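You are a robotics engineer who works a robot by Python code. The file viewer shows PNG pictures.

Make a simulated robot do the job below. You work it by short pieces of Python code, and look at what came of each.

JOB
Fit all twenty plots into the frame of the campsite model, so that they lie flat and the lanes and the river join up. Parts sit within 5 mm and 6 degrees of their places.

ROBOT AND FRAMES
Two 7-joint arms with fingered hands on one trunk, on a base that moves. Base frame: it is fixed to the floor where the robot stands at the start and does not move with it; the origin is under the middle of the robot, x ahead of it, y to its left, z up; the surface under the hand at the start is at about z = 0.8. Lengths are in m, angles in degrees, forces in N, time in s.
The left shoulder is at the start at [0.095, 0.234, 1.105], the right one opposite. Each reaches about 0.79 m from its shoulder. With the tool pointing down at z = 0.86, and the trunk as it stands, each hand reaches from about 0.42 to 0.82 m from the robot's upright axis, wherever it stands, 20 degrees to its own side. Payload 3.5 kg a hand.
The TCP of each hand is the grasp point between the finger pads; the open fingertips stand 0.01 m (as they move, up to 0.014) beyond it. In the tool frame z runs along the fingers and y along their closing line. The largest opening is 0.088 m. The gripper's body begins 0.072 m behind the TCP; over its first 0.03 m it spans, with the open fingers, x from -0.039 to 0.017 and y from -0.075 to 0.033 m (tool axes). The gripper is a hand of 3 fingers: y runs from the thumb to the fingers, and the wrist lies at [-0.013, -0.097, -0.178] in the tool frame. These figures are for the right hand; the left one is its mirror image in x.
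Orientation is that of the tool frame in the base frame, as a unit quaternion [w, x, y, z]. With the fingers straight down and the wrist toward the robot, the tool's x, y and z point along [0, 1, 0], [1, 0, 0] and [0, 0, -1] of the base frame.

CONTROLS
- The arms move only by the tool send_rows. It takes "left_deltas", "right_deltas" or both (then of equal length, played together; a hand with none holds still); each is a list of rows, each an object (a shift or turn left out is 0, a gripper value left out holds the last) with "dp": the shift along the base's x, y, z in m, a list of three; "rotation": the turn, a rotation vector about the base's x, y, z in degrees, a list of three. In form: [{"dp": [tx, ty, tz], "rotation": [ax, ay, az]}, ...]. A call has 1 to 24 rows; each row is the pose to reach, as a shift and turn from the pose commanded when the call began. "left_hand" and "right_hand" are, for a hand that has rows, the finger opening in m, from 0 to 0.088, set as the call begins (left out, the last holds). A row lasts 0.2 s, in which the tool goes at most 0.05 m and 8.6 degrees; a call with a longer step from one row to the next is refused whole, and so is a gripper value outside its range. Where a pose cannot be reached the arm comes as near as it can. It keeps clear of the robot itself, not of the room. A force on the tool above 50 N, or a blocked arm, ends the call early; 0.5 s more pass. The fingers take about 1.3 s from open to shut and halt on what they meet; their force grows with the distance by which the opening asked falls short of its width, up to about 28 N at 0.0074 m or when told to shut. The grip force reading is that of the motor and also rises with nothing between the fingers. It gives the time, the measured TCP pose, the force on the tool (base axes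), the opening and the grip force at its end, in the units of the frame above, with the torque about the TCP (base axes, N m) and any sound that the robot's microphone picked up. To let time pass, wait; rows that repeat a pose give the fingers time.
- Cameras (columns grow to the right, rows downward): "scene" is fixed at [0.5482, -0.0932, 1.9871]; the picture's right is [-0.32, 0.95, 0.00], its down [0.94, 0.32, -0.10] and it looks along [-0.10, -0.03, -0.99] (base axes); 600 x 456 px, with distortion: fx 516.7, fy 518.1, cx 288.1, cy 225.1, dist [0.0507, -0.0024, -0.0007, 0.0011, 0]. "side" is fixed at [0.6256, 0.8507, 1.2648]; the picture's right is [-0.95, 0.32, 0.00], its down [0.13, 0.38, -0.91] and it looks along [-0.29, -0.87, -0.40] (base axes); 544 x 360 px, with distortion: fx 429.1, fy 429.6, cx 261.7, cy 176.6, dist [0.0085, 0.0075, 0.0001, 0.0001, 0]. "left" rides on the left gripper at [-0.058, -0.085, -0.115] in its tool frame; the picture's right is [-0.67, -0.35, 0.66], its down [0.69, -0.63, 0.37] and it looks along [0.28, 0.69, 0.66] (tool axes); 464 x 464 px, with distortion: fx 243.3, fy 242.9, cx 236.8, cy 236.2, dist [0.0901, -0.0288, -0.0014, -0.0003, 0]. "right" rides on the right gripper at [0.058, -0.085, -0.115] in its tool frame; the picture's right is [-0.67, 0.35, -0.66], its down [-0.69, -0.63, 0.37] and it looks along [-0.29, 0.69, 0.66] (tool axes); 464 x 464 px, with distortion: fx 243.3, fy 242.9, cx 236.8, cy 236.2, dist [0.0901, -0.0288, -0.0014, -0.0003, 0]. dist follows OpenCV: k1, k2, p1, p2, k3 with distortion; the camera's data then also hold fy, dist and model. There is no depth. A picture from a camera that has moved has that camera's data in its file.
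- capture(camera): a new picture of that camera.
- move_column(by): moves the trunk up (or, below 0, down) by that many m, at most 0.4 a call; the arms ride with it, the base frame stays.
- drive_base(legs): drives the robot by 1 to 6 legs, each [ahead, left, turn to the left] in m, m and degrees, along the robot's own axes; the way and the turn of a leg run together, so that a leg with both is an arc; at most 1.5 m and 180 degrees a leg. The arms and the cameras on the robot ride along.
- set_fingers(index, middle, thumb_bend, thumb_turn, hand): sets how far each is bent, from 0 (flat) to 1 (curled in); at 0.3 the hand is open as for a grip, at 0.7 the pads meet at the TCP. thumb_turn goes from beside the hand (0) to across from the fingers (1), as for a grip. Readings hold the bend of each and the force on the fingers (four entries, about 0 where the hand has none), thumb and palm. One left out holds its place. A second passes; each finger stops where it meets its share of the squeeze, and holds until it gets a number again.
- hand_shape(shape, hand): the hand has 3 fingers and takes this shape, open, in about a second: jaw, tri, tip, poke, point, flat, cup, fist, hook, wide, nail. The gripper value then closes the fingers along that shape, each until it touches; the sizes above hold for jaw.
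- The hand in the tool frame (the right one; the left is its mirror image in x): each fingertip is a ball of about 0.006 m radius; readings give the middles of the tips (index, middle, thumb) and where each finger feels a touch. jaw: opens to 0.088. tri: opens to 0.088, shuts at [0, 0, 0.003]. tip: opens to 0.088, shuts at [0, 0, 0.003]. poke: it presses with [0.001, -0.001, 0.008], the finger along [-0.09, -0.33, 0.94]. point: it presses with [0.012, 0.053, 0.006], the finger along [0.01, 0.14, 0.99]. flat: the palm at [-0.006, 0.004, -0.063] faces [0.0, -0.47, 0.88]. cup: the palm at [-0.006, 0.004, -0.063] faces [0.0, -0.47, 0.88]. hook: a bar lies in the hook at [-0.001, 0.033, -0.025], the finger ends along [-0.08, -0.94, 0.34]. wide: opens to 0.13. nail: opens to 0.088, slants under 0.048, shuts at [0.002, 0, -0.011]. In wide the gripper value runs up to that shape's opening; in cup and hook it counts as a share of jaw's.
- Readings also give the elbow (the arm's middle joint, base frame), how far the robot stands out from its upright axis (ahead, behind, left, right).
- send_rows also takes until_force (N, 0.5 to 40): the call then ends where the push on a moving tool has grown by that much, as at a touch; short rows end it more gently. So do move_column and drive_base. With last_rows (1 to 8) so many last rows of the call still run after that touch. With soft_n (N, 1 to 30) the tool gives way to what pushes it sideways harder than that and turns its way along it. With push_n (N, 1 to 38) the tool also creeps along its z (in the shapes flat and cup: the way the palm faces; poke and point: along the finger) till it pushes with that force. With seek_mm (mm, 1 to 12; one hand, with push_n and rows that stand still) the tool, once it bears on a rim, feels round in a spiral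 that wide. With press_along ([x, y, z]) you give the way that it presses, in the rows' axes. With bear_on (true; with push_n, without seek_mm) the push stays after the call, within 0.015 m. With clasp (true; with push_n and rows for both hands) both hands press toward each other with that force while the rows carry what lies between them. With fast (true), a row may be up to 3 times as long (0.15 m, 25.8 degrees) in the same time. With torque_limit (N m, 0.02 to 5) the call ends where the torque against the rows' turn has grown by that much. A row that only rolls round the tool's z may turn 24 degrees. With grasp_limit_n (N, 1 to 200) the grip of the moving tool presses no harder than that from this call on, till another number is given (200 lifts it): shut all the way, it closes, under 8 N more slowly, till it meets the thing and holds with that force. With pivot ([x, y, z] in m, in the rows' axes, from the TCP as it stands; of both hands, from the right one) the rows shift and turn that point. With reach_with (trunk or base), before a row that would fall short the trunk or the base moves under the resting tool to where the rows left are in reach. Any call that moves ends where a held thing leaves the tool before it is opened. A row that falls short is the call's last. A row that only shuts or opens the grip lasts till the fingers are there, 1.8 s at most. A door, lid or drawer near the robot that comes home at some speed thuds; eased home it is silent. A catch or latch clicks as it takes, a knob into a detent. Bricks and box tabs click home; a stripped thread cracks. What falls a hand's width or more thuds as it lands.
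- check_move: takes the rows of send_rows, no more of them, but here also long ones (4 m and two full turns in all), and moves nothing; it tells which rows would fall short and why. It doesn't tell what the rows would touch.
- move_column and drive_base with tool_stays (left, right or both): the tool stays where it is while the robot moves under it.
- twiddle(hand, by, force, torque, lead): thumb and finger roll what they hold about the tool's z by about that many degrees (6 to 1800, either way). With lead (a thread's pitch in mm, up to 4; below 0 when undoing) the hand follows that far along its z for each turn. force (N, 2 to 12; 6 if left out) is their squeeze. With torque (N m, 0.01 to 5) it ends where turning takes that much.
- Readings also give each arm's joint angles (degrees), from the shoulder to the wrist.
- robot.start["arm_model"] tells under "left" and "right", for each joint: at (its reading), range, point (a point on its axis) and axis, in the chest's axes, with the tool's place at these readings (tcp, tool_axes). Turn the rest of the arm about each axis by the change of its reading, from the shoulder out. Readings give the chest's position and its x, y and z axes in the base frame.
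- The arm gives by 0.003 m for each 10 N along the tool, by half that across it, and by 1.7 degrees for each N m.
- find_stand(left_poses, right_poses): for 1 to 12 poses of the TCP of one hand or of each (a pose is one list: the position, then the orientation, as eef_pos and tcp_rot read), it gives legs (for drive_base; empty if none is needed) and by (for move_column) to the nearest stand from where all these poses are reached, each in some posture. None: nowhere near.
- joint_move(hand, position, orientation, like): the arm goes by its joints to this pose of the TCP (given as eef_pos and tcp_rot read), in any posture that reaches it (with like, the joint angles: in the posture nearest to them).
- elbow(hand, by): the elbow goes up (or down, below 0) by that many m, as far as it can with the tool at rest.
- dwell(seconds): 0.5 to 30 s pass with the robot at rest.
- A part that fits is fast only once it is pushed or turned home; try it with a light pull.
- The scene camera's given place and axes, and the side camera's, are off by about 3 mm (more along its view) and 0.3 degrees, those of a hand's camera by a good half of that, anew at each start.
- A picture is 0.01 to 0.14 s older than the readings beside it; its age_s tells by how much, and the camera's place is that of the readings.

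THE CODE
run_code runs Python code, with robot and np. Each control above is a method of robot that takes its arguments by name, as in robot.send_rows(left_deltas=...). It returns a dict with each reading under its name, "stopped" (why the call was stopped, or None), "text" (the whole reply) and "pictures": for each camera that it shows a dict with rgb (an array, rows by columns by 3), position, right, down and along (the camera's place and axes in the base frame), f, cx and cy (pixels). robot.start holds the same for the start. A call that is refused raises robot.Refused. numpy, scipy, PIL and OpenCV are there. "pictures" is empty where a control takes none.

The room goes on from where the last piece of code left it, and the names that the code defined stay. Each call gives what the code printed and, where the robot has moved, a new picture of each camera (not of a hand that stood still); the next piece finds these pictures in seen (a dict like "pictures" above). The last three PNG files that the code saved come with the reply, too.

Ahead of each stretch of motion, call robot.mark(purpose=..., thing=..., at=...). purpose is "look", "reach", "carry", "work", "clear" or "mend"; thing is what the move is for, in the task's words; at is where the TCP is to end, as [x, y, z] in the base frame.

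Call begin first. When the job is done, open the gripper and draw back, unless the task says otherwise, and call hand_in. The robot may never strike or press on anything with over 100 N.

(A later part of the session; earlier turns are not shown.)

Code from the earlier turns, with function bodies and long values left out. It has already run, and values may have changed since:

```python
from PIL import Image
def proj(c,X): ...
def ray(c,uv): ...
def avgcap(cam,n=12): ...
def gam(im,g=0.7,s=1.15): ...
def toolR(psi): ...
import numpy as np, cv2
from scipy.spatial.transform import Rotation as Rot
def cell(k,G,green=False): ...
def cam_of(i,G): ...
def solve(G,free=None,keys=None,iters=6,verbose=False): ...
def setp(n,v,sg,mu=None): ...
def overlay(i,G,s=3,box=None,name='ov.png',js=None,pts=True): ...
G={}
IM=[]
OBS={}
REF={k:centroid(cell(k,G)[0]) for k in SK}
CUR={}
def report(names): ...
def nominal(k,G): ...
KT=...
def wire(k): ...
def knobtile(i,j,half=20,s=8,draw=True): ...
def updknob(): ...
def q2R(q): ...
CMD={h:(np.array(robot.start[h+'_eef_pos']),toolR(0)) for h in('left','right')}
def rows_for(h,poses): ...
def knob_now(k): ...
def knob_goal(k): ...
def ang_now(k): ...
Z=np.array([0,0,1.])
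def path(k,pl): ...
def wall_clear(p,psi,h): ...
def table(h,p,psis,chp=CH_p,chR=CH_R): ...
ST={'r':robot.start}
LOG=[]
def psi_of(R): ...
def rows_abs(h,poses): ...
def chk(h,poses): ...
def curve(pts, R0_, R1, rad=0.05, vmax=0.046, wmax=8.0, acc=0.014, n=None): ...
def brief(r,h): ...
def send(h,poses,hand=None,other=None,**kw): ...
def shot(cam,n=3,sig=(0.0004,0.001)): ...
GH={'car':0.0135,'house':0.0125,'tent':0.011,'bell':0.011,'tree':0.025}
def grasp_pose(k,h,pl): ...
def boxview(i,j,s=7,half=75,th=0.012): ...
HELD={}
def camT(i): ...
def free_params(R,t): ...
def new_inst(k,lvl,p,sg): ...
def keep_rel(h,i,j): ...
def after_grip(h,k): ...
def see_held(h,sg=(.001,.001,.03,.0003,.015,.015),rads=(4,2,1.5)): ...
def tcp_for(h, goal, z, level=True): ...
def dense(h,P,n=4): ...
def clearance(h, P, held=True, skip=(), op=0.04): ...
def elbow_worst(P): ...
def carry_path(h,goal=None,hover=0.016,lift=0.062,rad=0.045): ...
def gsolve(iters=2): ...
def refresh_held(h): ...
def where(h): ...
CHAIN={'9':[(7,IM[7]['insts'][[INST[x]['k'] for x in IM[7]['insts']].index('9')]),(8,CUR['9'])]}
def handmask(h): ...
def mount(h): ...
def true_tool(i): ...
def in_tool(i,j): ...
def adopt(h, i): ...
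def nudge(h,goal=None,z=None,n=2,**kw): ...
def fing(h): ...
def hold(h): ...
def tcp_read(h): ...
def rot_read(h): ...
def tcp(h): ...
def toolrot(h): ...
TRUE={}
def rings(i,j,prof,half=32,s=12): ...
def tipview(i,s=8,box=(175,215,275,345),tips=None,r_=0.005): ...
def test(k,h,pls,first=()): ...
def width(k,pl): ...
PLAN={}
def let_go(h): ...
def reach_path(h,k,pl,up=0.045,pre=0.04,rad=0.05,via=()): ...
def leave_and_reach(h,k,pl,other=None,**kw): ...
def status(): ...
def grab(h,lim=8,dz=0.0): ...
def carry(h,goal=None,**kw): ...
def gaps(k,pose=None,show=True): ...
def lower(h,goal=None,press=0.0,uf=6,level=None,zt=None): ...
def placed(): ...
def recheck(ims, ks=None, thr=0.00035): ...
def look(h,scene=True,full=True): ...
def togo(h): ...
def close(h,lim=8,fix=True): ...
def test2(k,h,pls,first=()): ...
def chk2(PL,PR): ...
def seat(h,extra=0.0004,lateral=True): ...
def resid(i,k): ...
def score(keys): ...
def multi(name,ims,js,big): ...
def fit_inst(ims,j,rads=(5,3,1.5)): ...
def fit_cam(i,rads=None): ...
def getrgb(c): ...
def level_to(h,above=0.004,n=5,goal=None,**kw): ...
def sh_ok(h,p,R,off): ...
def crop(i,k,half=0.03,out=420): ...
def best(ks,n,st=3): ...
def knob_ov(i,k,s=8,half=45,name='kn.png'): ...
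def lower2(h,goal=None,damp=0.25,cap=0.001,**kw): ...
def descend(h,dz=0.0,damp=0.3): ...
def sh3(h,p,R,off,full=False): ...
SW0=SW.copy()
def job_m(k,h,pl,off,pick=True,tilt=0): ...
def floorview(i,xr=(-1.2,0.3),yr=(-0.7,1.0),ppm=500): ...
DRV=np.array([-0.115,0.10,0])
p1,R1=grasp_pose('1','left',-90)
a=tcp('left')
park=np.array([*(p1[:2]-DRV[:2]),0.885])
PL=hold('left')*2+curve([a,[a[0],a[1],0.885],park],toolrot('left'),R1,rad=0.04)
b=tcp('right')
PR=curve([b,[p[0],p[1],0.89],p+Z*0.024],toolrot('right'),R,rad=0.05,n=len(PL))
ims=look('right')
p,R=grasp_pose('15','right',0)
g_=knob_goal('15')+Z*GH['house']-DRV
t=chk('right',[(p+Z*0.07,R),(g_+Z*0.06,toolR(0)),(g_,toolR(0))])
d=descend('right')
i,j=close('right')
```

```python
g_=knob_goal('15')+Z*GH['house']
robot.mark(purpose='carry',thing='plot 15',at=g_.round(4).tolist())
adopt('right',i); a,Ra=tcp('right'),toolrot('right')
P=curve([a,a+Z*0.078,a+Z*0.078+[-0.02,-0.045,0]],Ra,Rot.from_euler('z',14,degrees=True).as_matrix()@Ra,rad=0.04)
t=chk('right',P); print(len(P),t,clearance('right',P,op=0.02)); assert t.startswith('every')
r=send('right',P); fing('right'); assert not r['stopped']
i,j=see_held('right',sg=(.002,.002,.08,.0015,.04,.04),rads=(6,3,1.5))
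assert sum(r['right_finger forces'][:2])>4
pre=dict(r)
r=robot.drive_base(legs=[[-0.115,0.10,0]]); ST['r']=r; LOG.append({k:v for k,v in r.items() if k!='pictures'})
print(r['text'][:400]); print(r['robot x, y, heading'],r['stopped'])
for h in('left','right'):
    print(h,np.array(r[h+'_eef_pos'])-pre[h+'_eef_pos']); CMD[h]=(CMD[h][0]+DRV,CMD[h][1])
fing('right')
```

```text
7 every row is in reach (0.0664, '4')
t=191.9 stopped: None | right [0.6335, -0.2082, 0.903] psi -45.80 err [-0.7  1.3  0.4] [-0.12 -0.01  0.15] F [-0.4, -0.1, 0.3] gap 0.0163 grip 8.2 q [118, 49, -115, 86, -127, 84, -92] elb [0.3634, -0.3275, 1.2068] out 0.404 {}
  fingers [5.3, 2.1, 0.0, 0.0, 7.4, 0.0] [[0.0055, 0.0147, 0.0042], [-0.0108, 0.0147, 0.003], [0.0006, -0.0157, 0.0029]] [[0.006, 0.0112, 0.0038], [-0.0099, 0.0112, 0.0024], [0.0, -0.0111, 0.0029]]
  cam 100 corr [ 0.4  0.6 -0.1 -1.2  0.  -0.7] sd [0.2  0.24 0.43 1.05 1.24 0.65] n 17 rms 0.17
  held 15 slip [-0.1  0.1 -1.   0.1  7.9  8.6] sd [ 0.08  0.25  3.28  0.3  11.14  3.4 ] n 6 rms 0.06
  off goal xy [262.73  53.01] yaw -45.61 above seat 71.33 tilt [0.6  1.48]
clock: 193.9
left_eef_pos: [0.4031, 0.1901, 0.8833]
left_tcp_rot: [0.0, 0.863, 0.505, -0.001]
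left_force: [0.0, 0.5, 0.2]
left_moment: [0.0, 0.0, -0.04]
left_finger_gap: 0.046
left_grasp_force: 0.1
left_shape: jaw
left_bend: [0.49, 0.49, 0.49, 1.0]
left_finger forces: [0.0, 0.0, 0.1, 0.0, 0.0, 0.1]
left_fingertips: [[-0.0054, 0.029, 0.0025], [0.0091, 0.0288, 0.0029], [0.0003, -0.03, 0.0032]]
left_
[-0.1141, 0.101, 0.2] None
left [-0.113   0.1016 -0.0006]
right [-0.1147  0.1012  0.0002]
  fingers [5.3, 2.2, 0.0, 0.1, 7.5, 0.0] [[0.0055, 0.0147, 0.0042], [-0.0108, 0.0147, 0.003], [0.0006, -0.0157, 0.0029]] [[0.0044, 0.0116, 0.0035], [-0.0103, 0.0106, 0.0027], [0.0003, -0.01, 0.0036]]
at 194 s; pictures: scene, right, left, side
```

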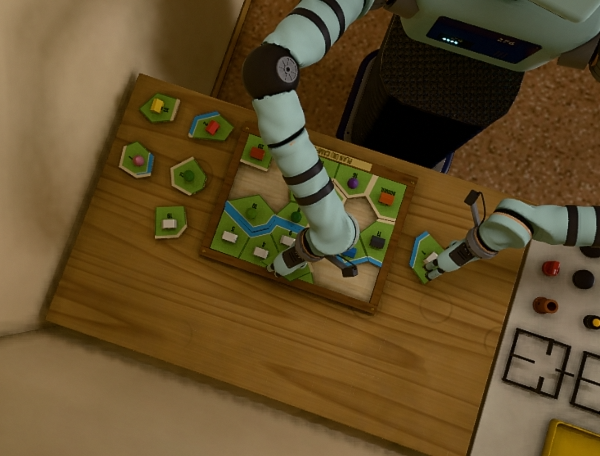

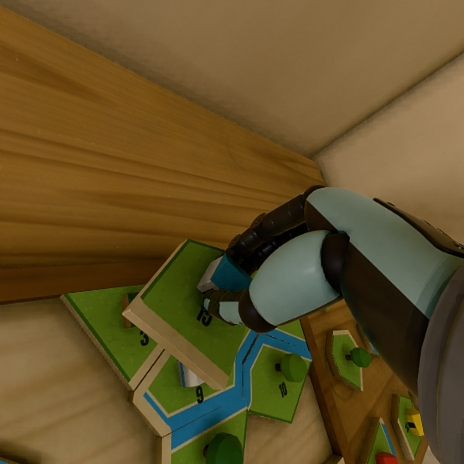

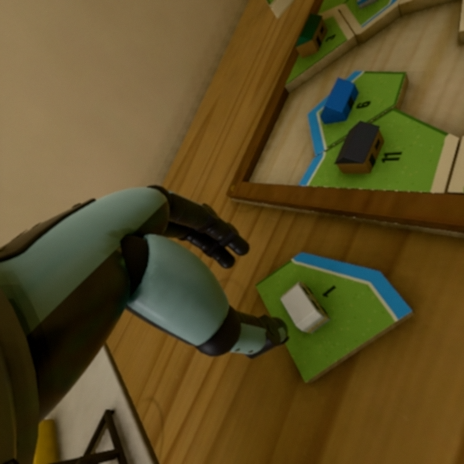

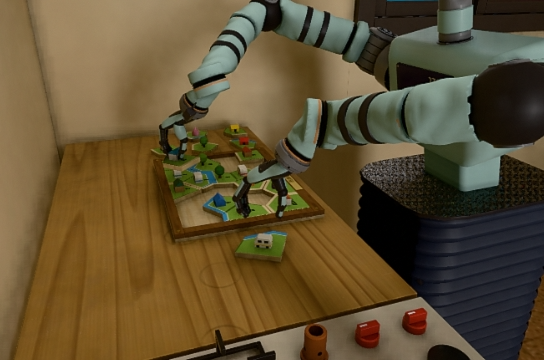

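```python
il=shot('left',sig=(0.003,0.005)); fit_cam(il)
ir=shot('right',sig=(0.003,0.005)); 
Hh=HELD['right']; Rc,pc=camT(ir); G['p'+CUR['15']+'_bak']=None; del G['p'+CUR['15']+'_bak']
j_old=CUR['15']; keep=G['p'+j_old].copy(); G['p'+j_old][:]=free_params(Rc@Hh['R'],pc+Rc@Hh['t']); fit_cam(ir); G['p'+j_old][:]=keep
# this was only a test picture: take it out of the fit
for q in [q for q in OBS if q[0]==ir]: del OBS[q]
IM[ir]['insts']=[]; IM[ir].pop('R')
i,j=see_held('right',sg=(.002,.002,.08,.0015,.04,.04),rads=(6,3,1.5))
P=carry_path('right'); print(len(P))
```

```text
cam 101 corr [-0.4  0.7  1.5 -0.8 -1.3  1.3] sd [0.11 0.08 0.15 0.81 1.25 0.38] n 28 rms 0.19
  cam 102 corr [ 0.2  1.7  0.1 -0.7 -0.4 -1.5] sd [0.14 0.09 0.18 0.91 1.48 0.39] n 33 rms 0.12
  cam 103 corr [ 0.2  1.7  0.1 -0.4  0.  -1.4] sd [0.1  0.08 0.17 0.68 1.02 0.38] n 33 rms 0.11
  held 15 slip [ 0.1 -0.1  0.7 -0.2 -2.9 -0.4] sd [ 0.15  0.39  5.61  0.49 17.66  3.89] n 6 rms 0.12
  off goal xy [147.4  154.91] yaw -45.57 above seat 71.78 tilt [0.4  1.38]
14
at 194 s; pictures: none, as the robot has not moved
```

```python
def carry_on(h,P,goal=None,other=None):
    k=HELD[h]['k']; cl=clearance(h,P,op=PLAN[h][2]); t=chk(h,P+[(P[-1][0]-Z*0.019,P[-1][1])])
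    print(len(P),cl,elbow_worst(P) if h=='right' else '',t); assert t.startswith('every') and cl[0]>0.005
    robot.mark(purpose='carry',thing='plot '+k,at=(P[-1][0]-Z*0.019).round(4).tolist())
    r=send(h,P,other=other); fing(h)
    i,j=see_held(h,sg=(.002,.002,.08,.0015,.04,.04),rads=(6,3,1.5))
    recheck([i]); gsolve(2); status(); where(h); gaps(k,nominal(k,G) if goal is None else goal); print((in_tool(i,j)*1000).round(1)); return i,j
p,R=tcp_for('right',nominal('15',G),G['zp'][0]+0.019,level=True); a=tcp('right')
P=curve([a,[p[0],p[1],a[2]],p],toolrot('right'),R,rad=0.04)
i,j=carry_on('right',P)
overlay(i,G,2.5,None,'ov.png')
```

```text
11 (0.0141, '20') -0.505 every row is in reach
t=196.9 stopped: None | right [0.3722, -0.2561, 0.8503] psi -0.66 err [-1.1  1.8  0.3] [ 0.11  0.27 -0.26] F [0.5, 0.1, -1.2] gap 0.0172 grip 7.7 q [111, 97, -125, 123, -147, 41, -113] elb [0.0735, -0.4085, 1.1917] out 0.586 {}
  fingers [6.0, 2.5, 0.1, 0.0, 8.6, 0.1] [[0.0042, 0.0132, 0.0033], [-0.0088, 0.0148, 0.0026], [0.0012, -0.0161, 0.0026]] [[0.0047, 0.0103, 0.0027], [-0.0097, 0.0119, 0.0025], [0.0002, -0.0124, 0.003]]
  cam 104 corr [-0.  -0.4 -0.7 -1.   0.2 -1.6] sd [0.05 0.03 0.05 0.28 0.59 0.24] n 47 rms 0.17
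  held 15 slip [ -0.4  -0.1  24.4   0.3  -4.4 -15.3] sd [0.22 0.14 3.21 0.31 8.08 9.04] n 5 rms 0.05
  off goal xy [-0.83  0.79] yaw 1.07 above seat 19.80 tilt [-0.09 -0.51]
  moved 4 [-0.12  0.4  -0.12]
 3:(0.4,-0.2,-0.1°) 4:(0.1,0.7,-0.5°) 5:(-0.9,1.6,-0.7°) 6:(-0.3,-0.7,0.5°) 8:(0.5,-0.3,-0.1°) 9:(-0.0,-0.5,-0.5°) 10:(-1.7,0.1,0.2°) 11:(0.7,0.6,0.1°) 13:(0.9,-0.5,0.5°) 16:(-0.1,0.6,0.1°) 17:(-0.2,1.2,-0.5°) 18:(0.4,-1.0,-0.7°) 20:(0.5,-0.7,0.3°)
  off goal xy [-0.83  0.7 ] yaw 1.08 above seat 19.77 tilt [-0.09 -0.52]
  gaps 15 {'10': [-0.5, -0.3], 'R': [0.8, 0.8], '20': [0.2, 0.5]}
[-3.  -0.9 10.3]
at 197 s; pictures: scene, right, side, ov.png
```

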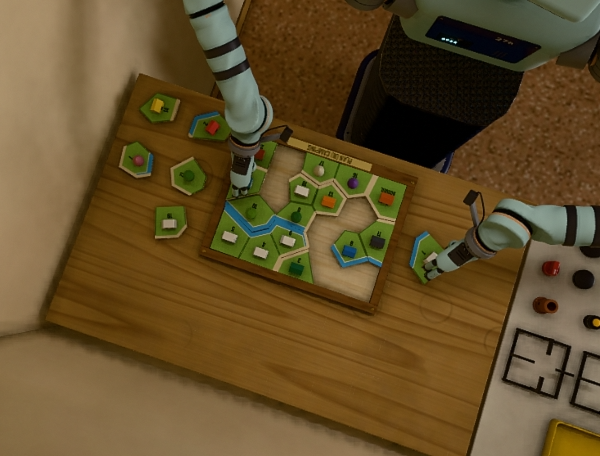

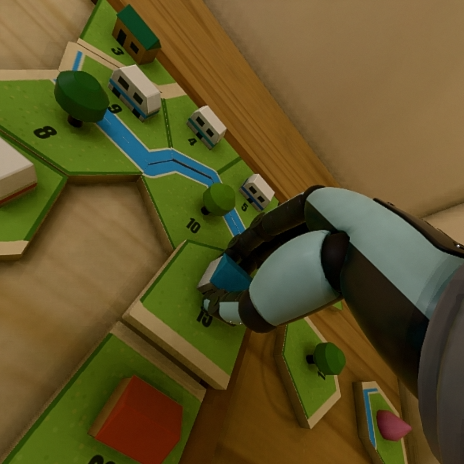

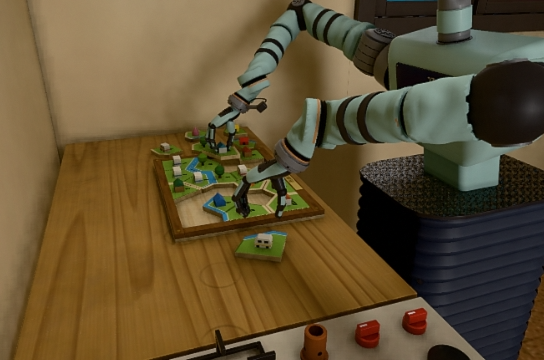

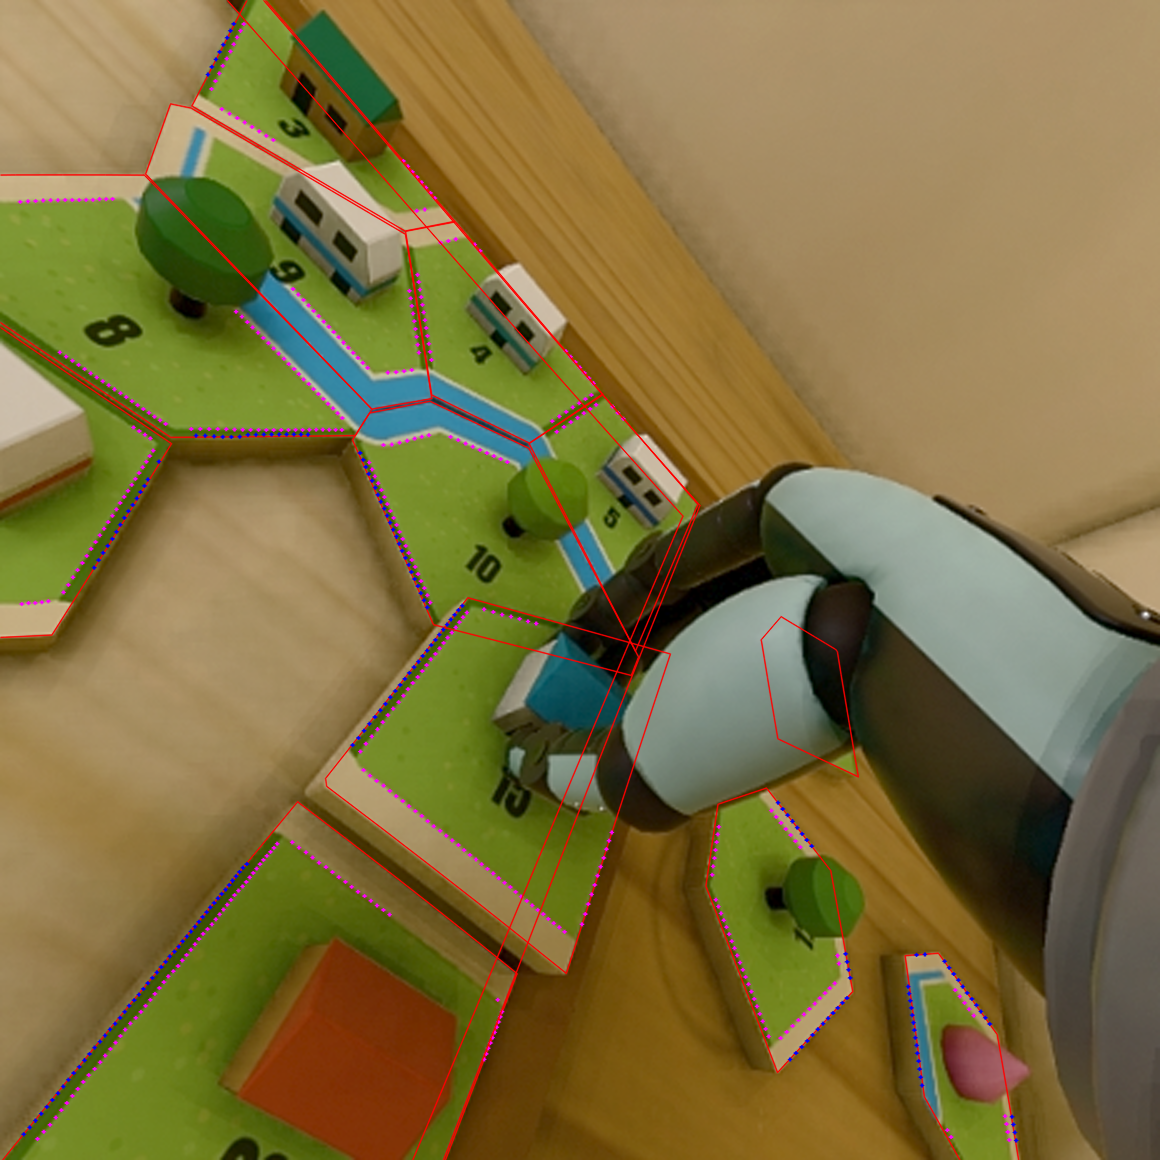

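```python
goal=nominal('15',G)+[-0.0002,-0.0002,0]; gaps('15',goal)
i,j=lower2('right',goal,damp=0.15,cap=0.001)
overlay(i,G,2.5,None,'ov.png')
```

```text
gaps 15 {'10': [-0.3, -0.0], 'R': [0.6, 0.6], '20': [0.0, 0.3]}
every row is in reach
t=198.4 stopped: None | right [0.3732, -0.2557, 0.8294] psi -1.31 err [-0.7  3.1 -0.4] [0.2  0.03 0.17] F [0.4, -0.3, 0.2] gap 0.0172 grip 7.9 q [100, 95, -117, 122, -153, 40, -108] elb [0.0841, -0.4078, 1.1785] out 0.586 {}
  fingers [5.7, 2.0, 0.0, 0.0, 8.0, 0.0] [[0.0042, 0.0132, 0.0033], [-0.01, 0.0139, 0.0032], [0.0012, -0.0161, 0.0026]] [[0.0049, 0.009, 0.0024], [-0.0103, 0.01, 0.0031], [0.0003, -0.0121, 0.0029]]
  cam 105 corr [0.3 0.4 0.7 0.  0.3 1.7] sd [0.05 0.03 0.05 0.25 0.53 0.28] n 42 rms 0.16
  held 15 slip [ -0.3   0.1 -16.6   0.2  -1.8  14.7] sd [0.22 0.14 3.27 0.31 8.25 8.55] n 5 rms 0.02
  off goal xy [-0.2   0.23] yaw -0.62 above seat -0.36 tilt [-0.07  0.06]
  moved 10 [ 0.81  0.49 -0.24]
  moved 20 [-0.59  0.05 -0.27]
  gaps 15 {'10': [0.4, 1.0], 'R': [0.4, 1.4], '20': [0.5, 1.0]}
  knob in tool [-3.1 -1.2 10.2]
at 198 s; pictures: scene, right, side, ov.png
```

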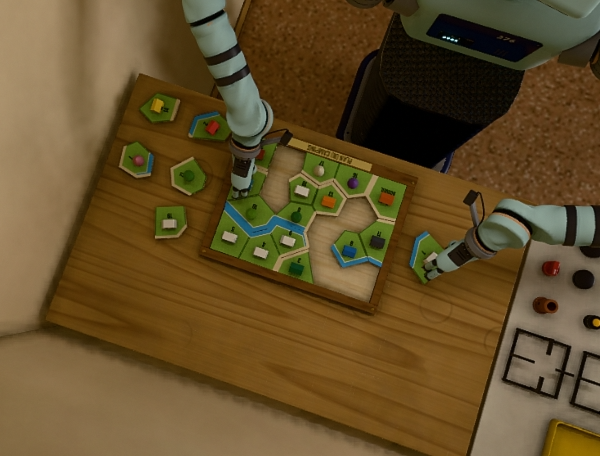

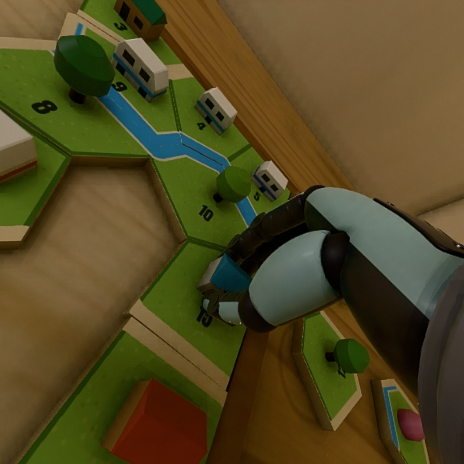

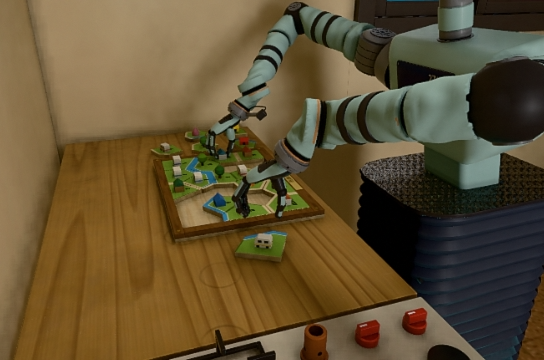

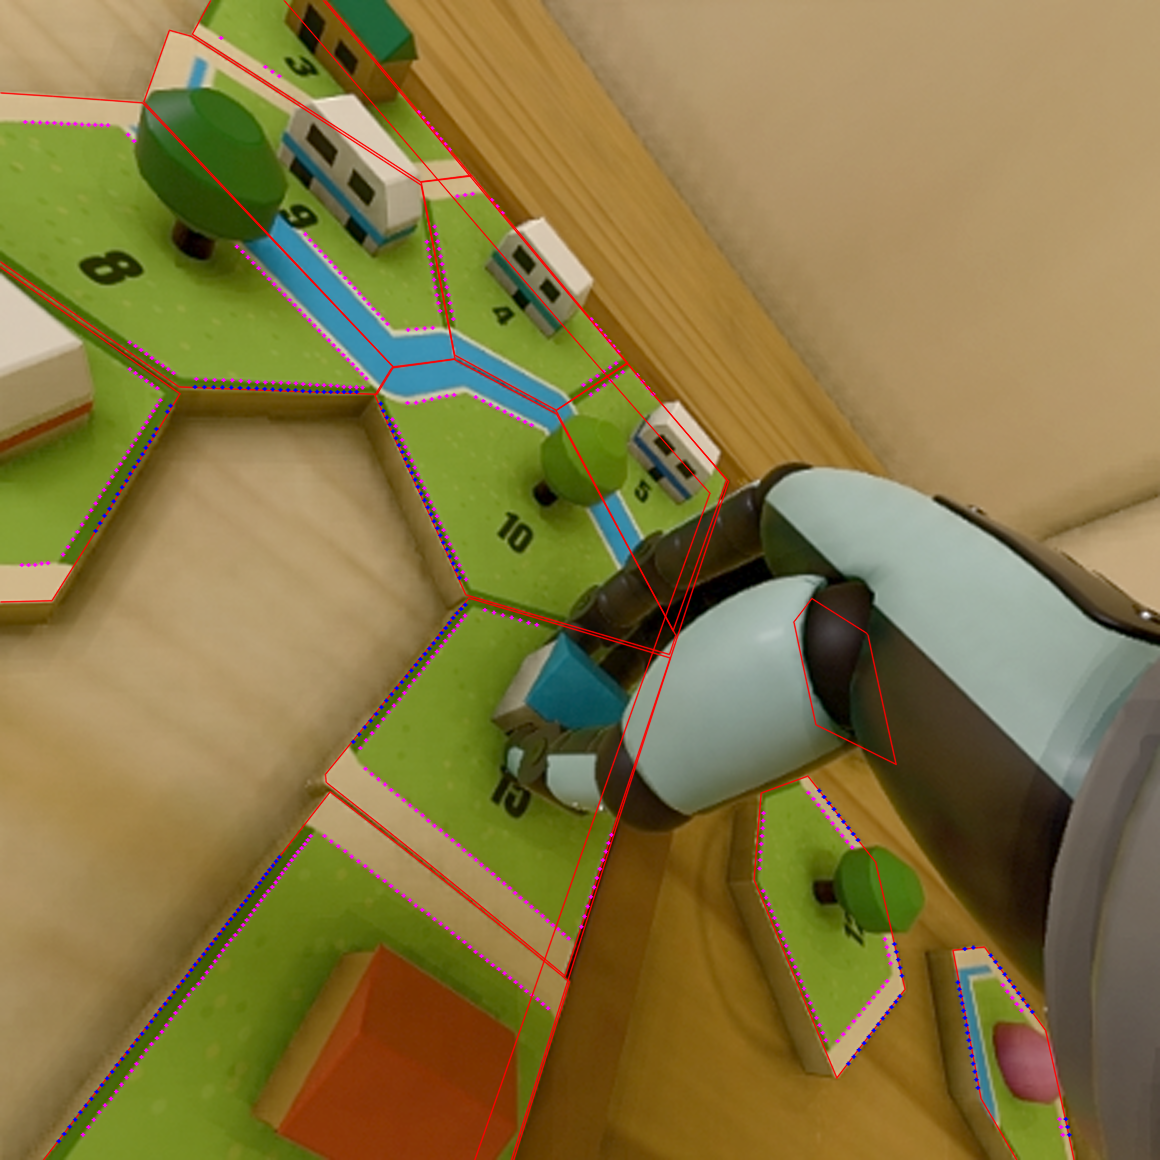

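```python
adopt('right',i)
up_=[(tcp('right')+Z*0.06,toolrot('right'))]
for k,pls in (('19',[-90]),('14',[0,-90]),('12',[-100,-120]),('7',[-125]),('2',[-90])):
    test2(k,'right',pls,first=up_)
test2('1','left',[-90])
for k,pl in (('14',0),('14',-90),('7',-125),('7',-110)):
    p,R=grasp_pose(k,'right',pl); print(k,pl,p.round(3),round(wall_clear(p,psi_of(R),'right'),3),elbow_worst([(p,R),(p+Z*0.07,R)]))
```

```text
19 right -90 pick psi -69 wrist dist [0.537 0.328] every row is in reach
14 right 0 pick psi -88 wrist dist [0.414 0.324] every row is in reach
14 right -90 pick psi -178 wrist dist [0.543 0.399] every row is in reach
12 right -100 pick psi -12 wrist dist [0.419 0.463] every row is in reach
12 right -120 pick psi -32 wrist dist [0.408 0.487] every row is in reach
7 right -125 pick psi -39 wrist dist [0.487 0.527] every row is in reach
2 right -90 pick psi -15 wrist dist [0.326 0.556] every row is in reach
1 left -90 pick psi -30 wrist dist [0.372 0.579] every row is in reach
14 0 [ 0.268 -0.517  0.824] 0.029 -0.509
14 -90 [ 0.263 -0.517  0.824] 0.004 -0.488
7 -125 [ 0.402 -0.511  0.823] 0.047 -0.503
7 -110 [ 0.401 -0.51   0.823] 0.052 -0.504
at 198 s; pictures: scene, side
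```

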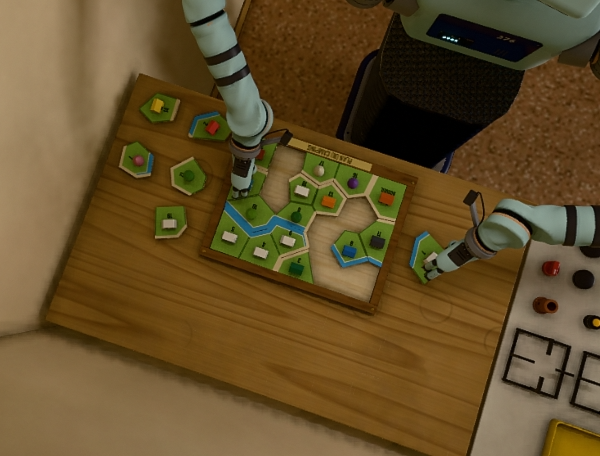

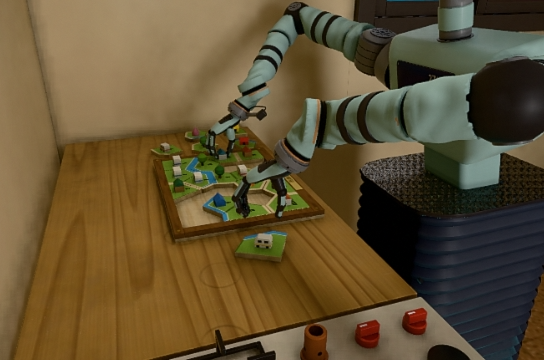

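```python
adopt('right',i)
p0,R0_=true_tool(il); TRUE['left']=(len(LOG),p0,R0_)
p1,R1=grasp_pose('1','left',-90); P,_,_=reach_path('right','14',0)
PL=curve([p0,p1+Z*0.04,p1+Z*0.024],R0_,R1,rad=0.01,n=8)
PL=[(p0,R0_)]*(len(P)+2-len(PL))+PL
r=leave_and_reach('right','14',0,other=(PL,None))
ims=look('right'); togo('right'); A_=knob_ov(ims[0],'14',name=None); iR=ims[0]
ims=look('left',scene=False); togo('left'); B_=knob_ov(ims[0],'1',name=None)
Image.fromarray(np.hstack([A_,B_])).save('kn.png')
```

```text
16 every row is in reach (0.0254, '10') -0.509
t=203.7 stopped: None | right [0.2672, -0.5182, 0.8468] psi -87.36 err [-1.7  1.8 -0.4] [0.03 0.06 0.41] F [-0.4, -0.7, 0.6] gap 0.0339 grip 0.1 q [97, 111, -116, 106, -143, 79, -88] elb [0.006, -0.4258, 1.1784] out 0.673 {}
t=203.7 stopped: None | left [0.4017, 0.1874, 0.8484] psi -29.33 err [-0.2  0.   1.6] [-0.07  0.23  0.43] F [0.1, 0.1, 1.4] gap 0.046 grip 0.1 q [95, 60, -92, 116, 66, -58, 82] elb [0.23, 0.4994, 1.1258] out 0.673 {}
  cam 106 corr [-0.6  0.8  0.3  0.5  0.2 -0. ] sd [0.07 0.07 0.11 1.3  0.96 0.65] n 19 rms 0.20
 3:(0.4,-0.2,-0.0°) 4:(0.2,0.7,-0.5°) 5:(-0.9,1.6,-0.7°) 6:(-0.3,-0.6,0.5°) 8:(0.5,-0.2,-0.1°) 9:(-0.0,-0.4,-0.5°) 10:(-0.8,0.6,-0.2°) 11:(0.7,0.7,0.1°) 13:(0.9,-0.5,0.5°) 15:(-0.5,0.5,-0.7°) 16:(-0.1,0.6,0.1°) 17:(-0.2,1.2,-0.5°) 18:(0.4,-1.0,-0.6°) 20:(-0.1,-0.6,-0.1°)
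  to go (tool axes, mm) [ 0.9 -1.6 23.1] turn [ 0.1 -0.3 -0.4]
  cam 108 corr [-0.6 -0.4  0.7  0.2  0.7 -0.2] sd [0.06 0.05 0.11 0.67 0.79 0.46] n 28 rms 0.13
 3:(0.4,-0.3,-0.0°) 4:(0.2,0.7,-0.5°) 5:(-0.9,1.5,-0.7°) 6:(-0.3,-0.6,0.5°) 8:(0.5,-0.2,-0.1°) 9:(-0.0,-0.4,-0.5°) 10:(-0.8,0.6,-0.2°) 11:(0.7,0.7,0.1°) 13:(0.9,-0.5,0.5°) 15:(-0.5,0.5,-0.7°) 16:(-0.1,0.6,0.1°) 17:(-0.2,1.2,-0.5°) 18:(0.4,-1.0,-0.6°) 20:(-0.1,-0.7,-0.1°)
  to go (tool axes, mm) [ 0.9 -0.2 23.7] turn [-0.  -0.  -0.3]
at 204 s; pictures: scene, right, left, side, kn.png
```

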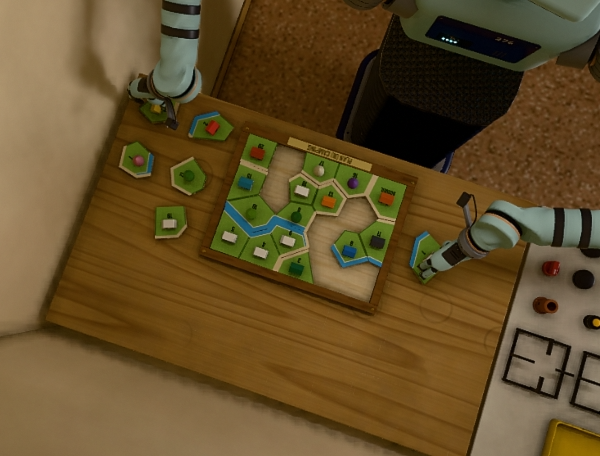

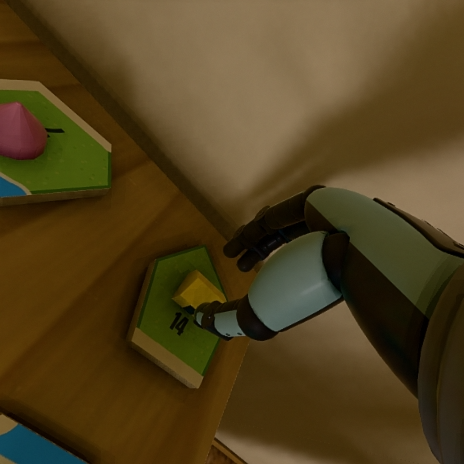

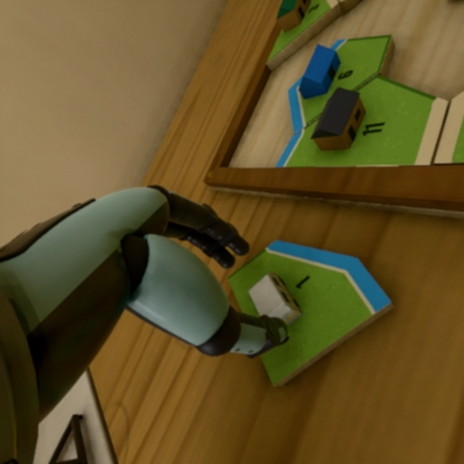

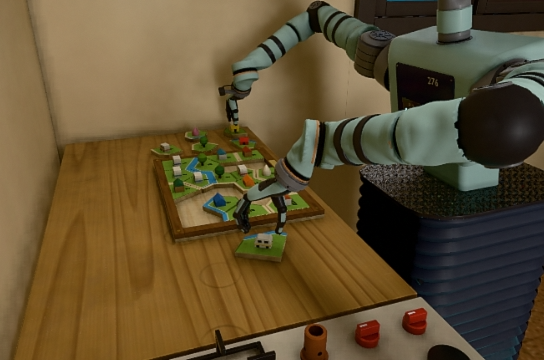

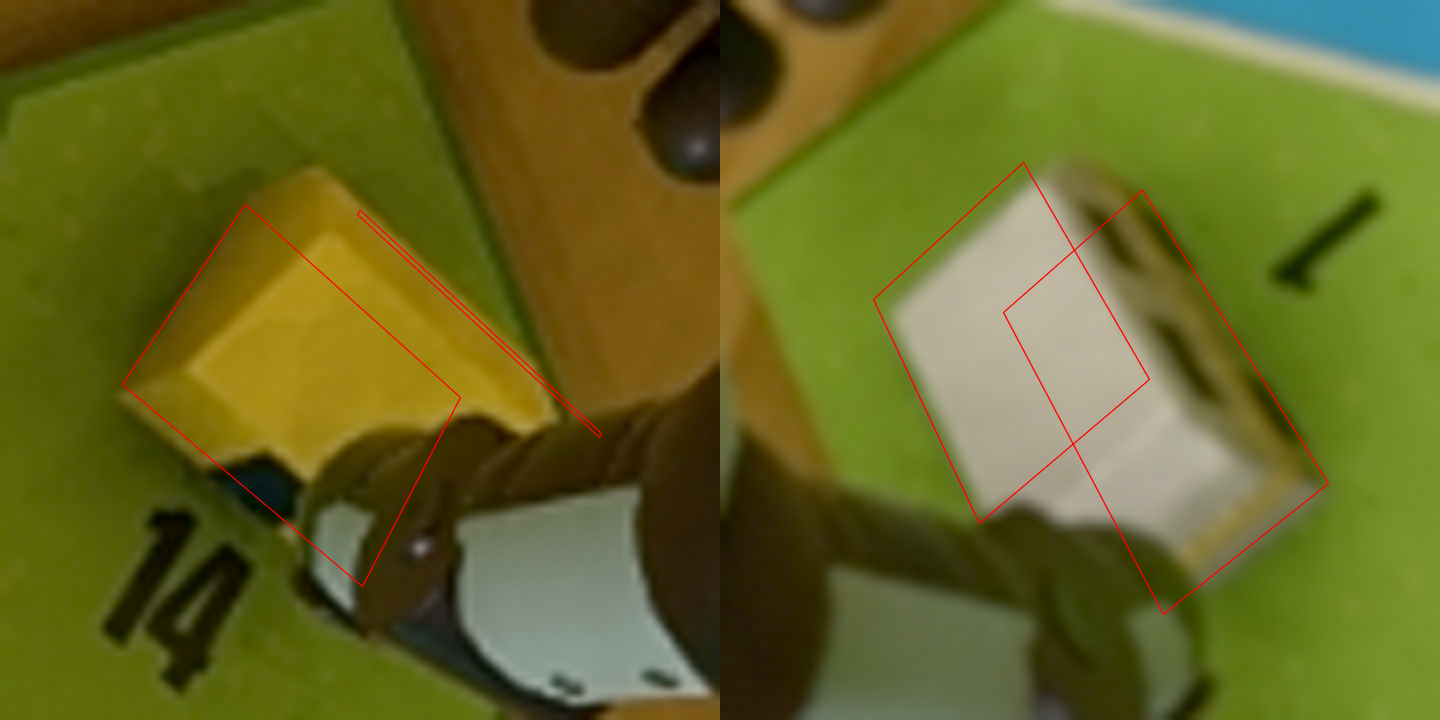

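```python
KT['14']='tent'; PLAN['right']=('14',0,0.022)
p1,R1=grasp_pose('1','left',-90); robot.mark(purpose='reach',thing='plot 1',at=p1.round(4).tolist())
d=descend('left')
assert np.abs(d).max()<0.003
i,j=close('left')
overlay(i,G,4,(180,160,420,420),'ov.png')
P=carry_path('left'); print(len(P),chk('left',P+[(P[-1][0]-Z*0.019,P[-1][1])]),clearance('left',P,op=0.031))
```

```text
t=205.0 stopped: None | left [0.4023, 0.1878, 0.8248] psi -29.74 err [ 0.2 -0.2  1.7] [-0.14  0.21  0.28] F [0.1, 0.5, -0.5] gap 0.046 grip 0.0 q [92, 58, -92, 115, 62, -56, 82] elb [0.2356, 0.4992, 1.1102] out 0.673 {}
  cam 109 corr [-0.1 -0.3 -0.1  1.   1.2 -0. ] sd [0.07 0.05 0.1  0.61 0.7  0.48] n 28 rms 0.14
  to go (tool axes, mm) [0.  0.1 0.4] turn [-0.1 -0.1  0.2]
t=206.5 stopped: None | left [0.4019, 0.1877, 0.8253] psi -29.84 err [-0.2 -0.3  2.2] [-0.14  0.21  0.19] F [-0.2, -0.9, -0.4] gap 0.0285 grip 7.9 q [92, 58, -92, 115, 62, -56, 82] elb [0.2295, 0.501, 1.1093] out 0.673 {}
  fingers [5.2, 1.5, 0.1, 0.1, 6.8, 0.0] [[-0.0053, 0.0196, 0.0028], [0.0086, 0.0203, 0.0023], [0.0001, -0.0208, 0.0017]] [[-0.0052, 0.0148, 0.0036], [0.0087, 0.0152, 0.0033], [-0.0004, -0.0169, 0.0028]]
  cam 110 corr [ 0.  -0.3  0.1  1.8  1.2 -0.6] sd [0.1  0.14 0.21 0.87 0.84 0.69] n 22 rms 0.16
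  held 1 moved [ 1.  -0.4] turn -0.38 dz 0.20 tilt [0.15 0.09] sd [0.14 0.06 2.52 0.17 3.38 8.22] n 6 rms 0.06 knob in tool [ 2.2 -1.1 12.7]
13 every row is in reach (0.0169, '6')
at 206 s; pictures: scene, left, side, ov.png
```

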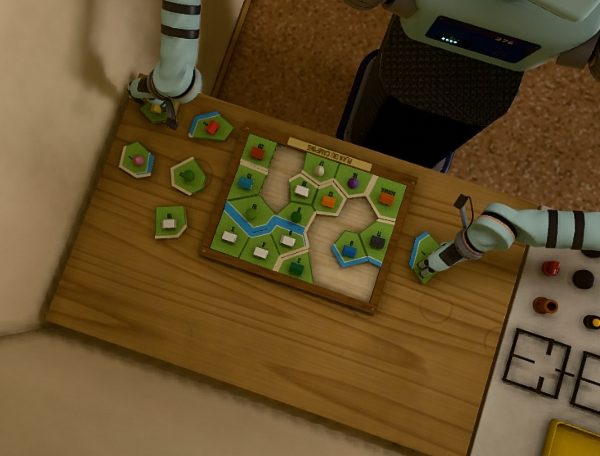

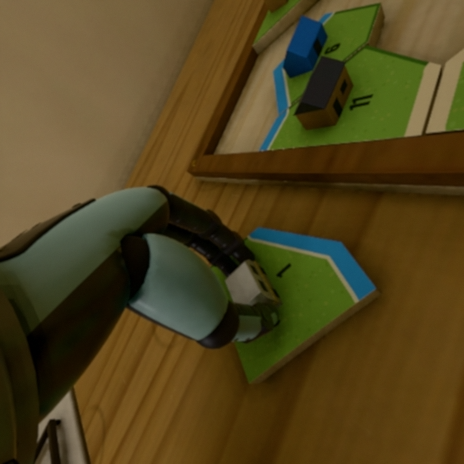

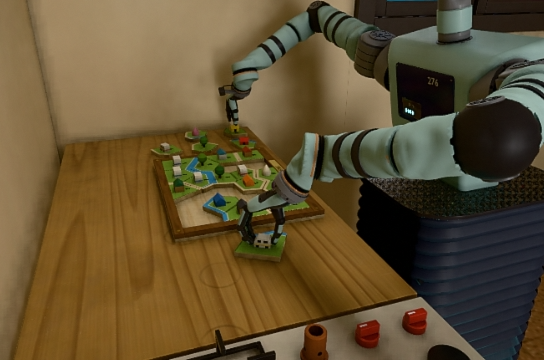

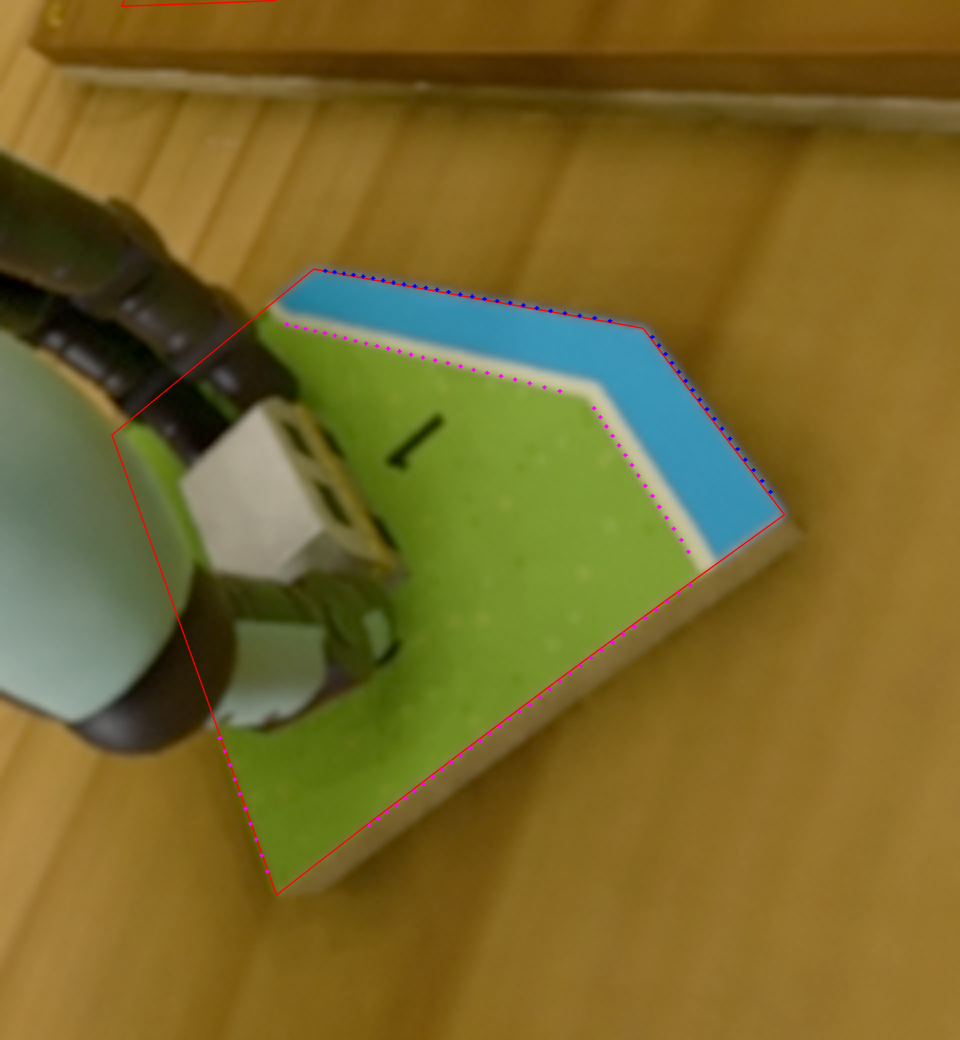

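```python
i,j=carry('left'); print((in_tool(i,j)*1000).round(1))
overlay(i,G,2.5,None,'ov.png')
```

```text
13 (0.0169, '6')  every row is in reach
t=208.1 stopped: stopped in row 6 (left hand): the held thing left the tool; the commanded pose is now the measured one | left [0.426, 0.1535, 0.9002] psi -45.33 err [0. 0. 0.] [0. 0. 0.] F [-0.1, -0.8, -0.8] gap 0.0123 grip 0.1 q [102, 56, -91, 106, 88, -48, 49] elb [0.2401, 0.477, 1.158] out 0.672 {}
  fingers [0.0, 0.0, 0.0, 0.0, 0.0, 0.1] [[-0.0052, 0.0112, 0.0035], [0.0086, 0.0129, 0.0028], [0.0006, -0.012, 0.0025]] None
  cam 111 corr [-0.4 -1.   0.3  0.4  0.8 -0.8] sd [0.1  0.11 0.2  0.71 0.88 0.38] n 33 rms 0.13
  held 1 slip [0. 0. 0. 0. 0. 0.] sd [ 2.   2.  80.   1.5 40.  40. ] n 0 rms nan
  off goal xy [-73.81  98.59] yaw 44.50 above seat 66.55 tilt [0.18 0.27]
 3:(0.4,-0.3,-0.0°) 4:(0.2,0.6,-0.5°) 5:(-0.9,1.5,-0.7°) 6:(-0.3,-0.6,0.5°) 8:(0.5,-0.3,-0.1°) 9:(-0.0,-0.5,-0.5°) 10:(-0.8,0.6,-0.2°) 11:(0.7,0.7,0.1°) 13:(0.9,-0.5,0.5°) 15:(-0.4,0.5,-0.7°) 16:(-0.1,0.6,0.1°) 17:(-0.3,1.2,-0.5°) 18:(0.4,-1.0,-0.6°) 20:(-0.1,-0.7,-0.1°)
  off goal xy [-73.78  98.62] yaw 44.46 above seat 66.51 tilt [0.09 0.28]
  gaps 1 {'L': [0.8, 0.8], 'T': [0.8, 0.8], '6': [1.2, 1.7], '11': [0.3, 0.3]}
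[ 2.2 -1.2 12.8]
at 208 s; pictures: scene, left, side, ov.png
```

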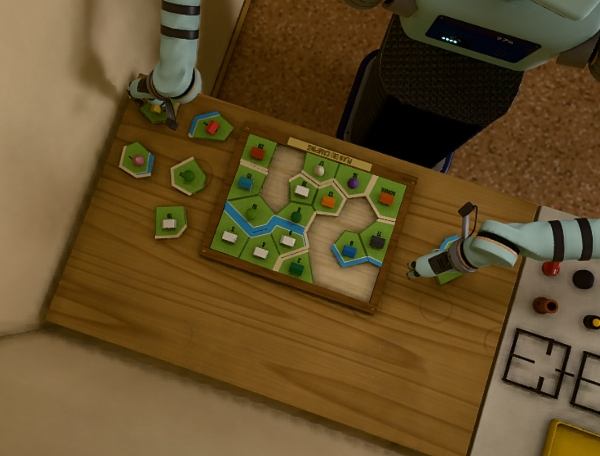

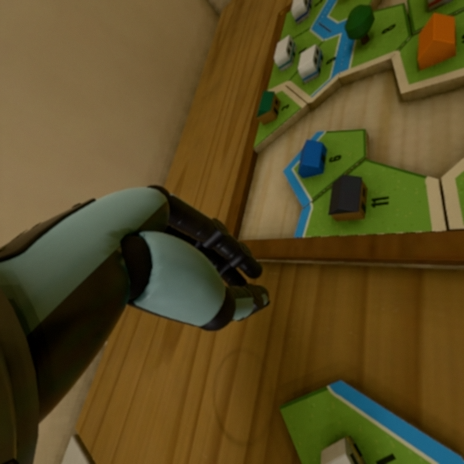

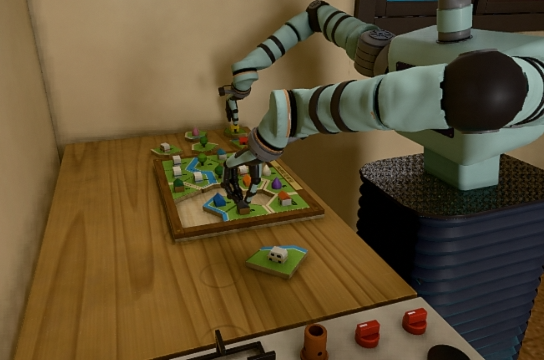

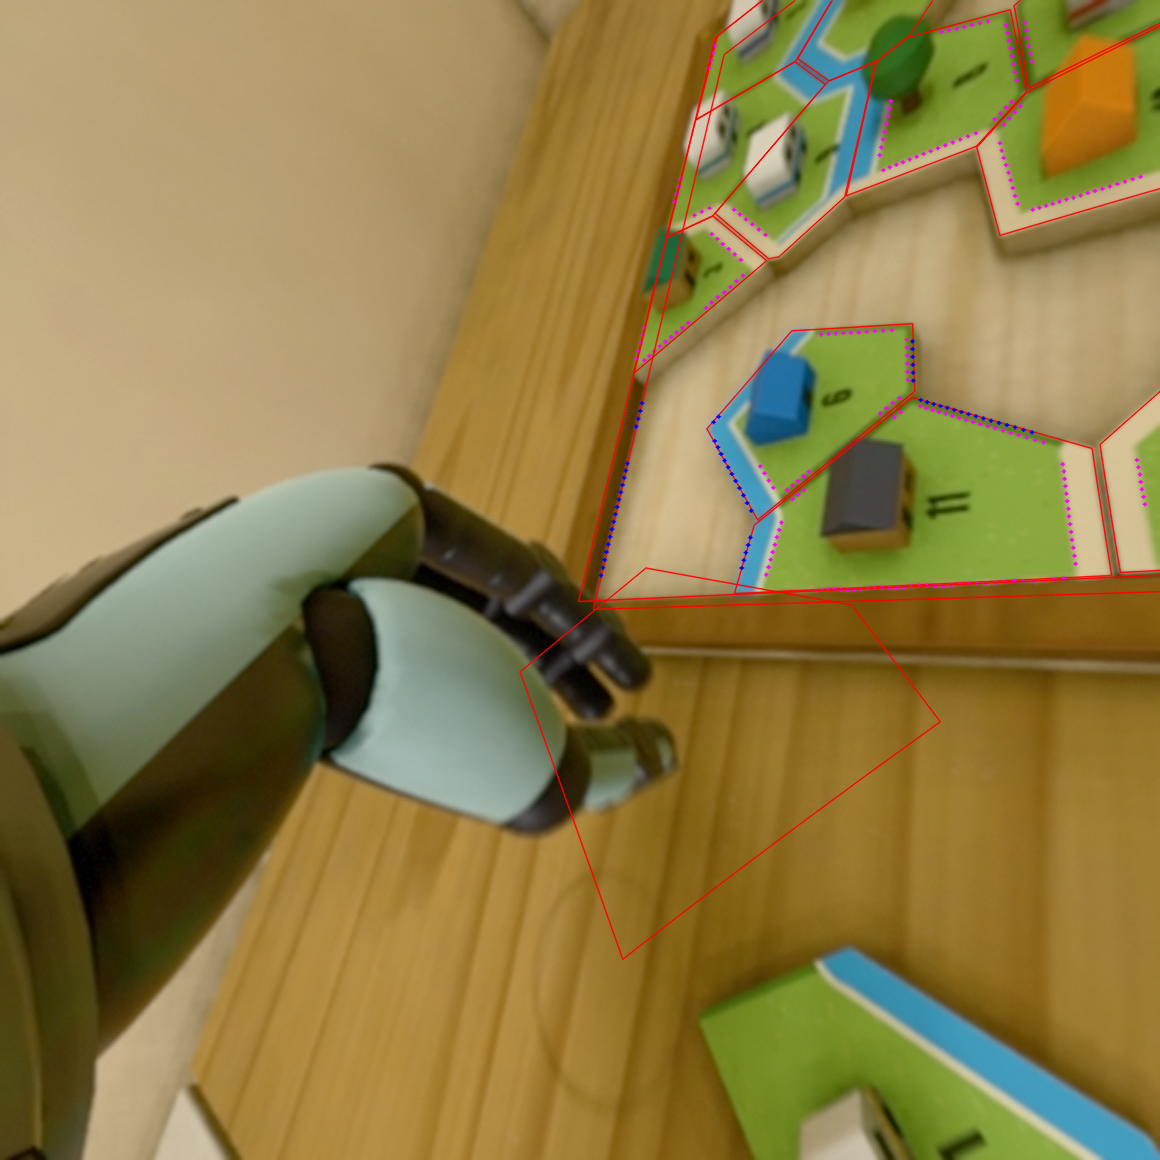

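```python
print(ST['r']['text'][:200]); print({k:v for k,v in ST['r'].items() if 'sound' in k or 'hear' in k}); print([l for l in ST['r']['text'].split('\n') if 'ound' in l or 'thud' in l])
jbad=HELD['left']['j']; del HELD['left']; CHAIN.pop('1',None)
isc=len(IM)
# new pose on the table, first from the side and scene pictures
c=avgcap('side',2); 
best_=None
j=new_inst('1','table',[0.385,0.235,np.radians(45)],[.05,.05,1.])
IM[i]['insts']=[j if x==jbad else x for x in IM[i]['insts']]; OBS.pop((i,jbad),None)
# corners of the top in the hand picture (px of the 2.5x overlay)
cc=cam_of(i,G); uv=np.array([(700,1016),(852,948),(1150,1137)])/2.5-0.3
d=ray(cc,uv); X=cc['position']+d*((G['zt'][0]-cc['position'][2])/d[:,2])[:,None]; print(X)
Pc,Lb=cell('1',G); print(Pc-REF['1'],Lb,np.linalg.norm(np.diff(X,axis=0),axis=1),np.linalg.norm(Pc-np.roll(Pc,-1,0),axis=1))
```

```text
clock: 208.1
left_eef_pos: [0.426, 0.1535, 0.9002]
left_tcp_rot: [0.0, 0.925, 0.38, -0.001]
left_force: [-0.1, -0.8, -0.8]
left_moment: [0.01, 0.02, -0.01]
left_finger_gap: 0.0123
left_grasp_force: 0.
{}
[]
[[0.44645805 0.23036513 0.81252626]
 [0.40292669 0.19720527 0.81252626]
 [0.34355644 0.21131092 0.81252626]]
[[-0.04490884  0.04017998]
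 [ 0.03936812  0.04017998]
 [ 0.03936812 -0.04715202]
 [-0.01540749 -0.04012718]
 [-0.04863686  0.01129016]] ['L', 'T', '2', '6', '11'] [0.05472253 0.06102291] [0.08427696 0.087332   0.05522423 0.06122037 0.02912936]
at 208 s; pictures: none, as the robot has not moved
```

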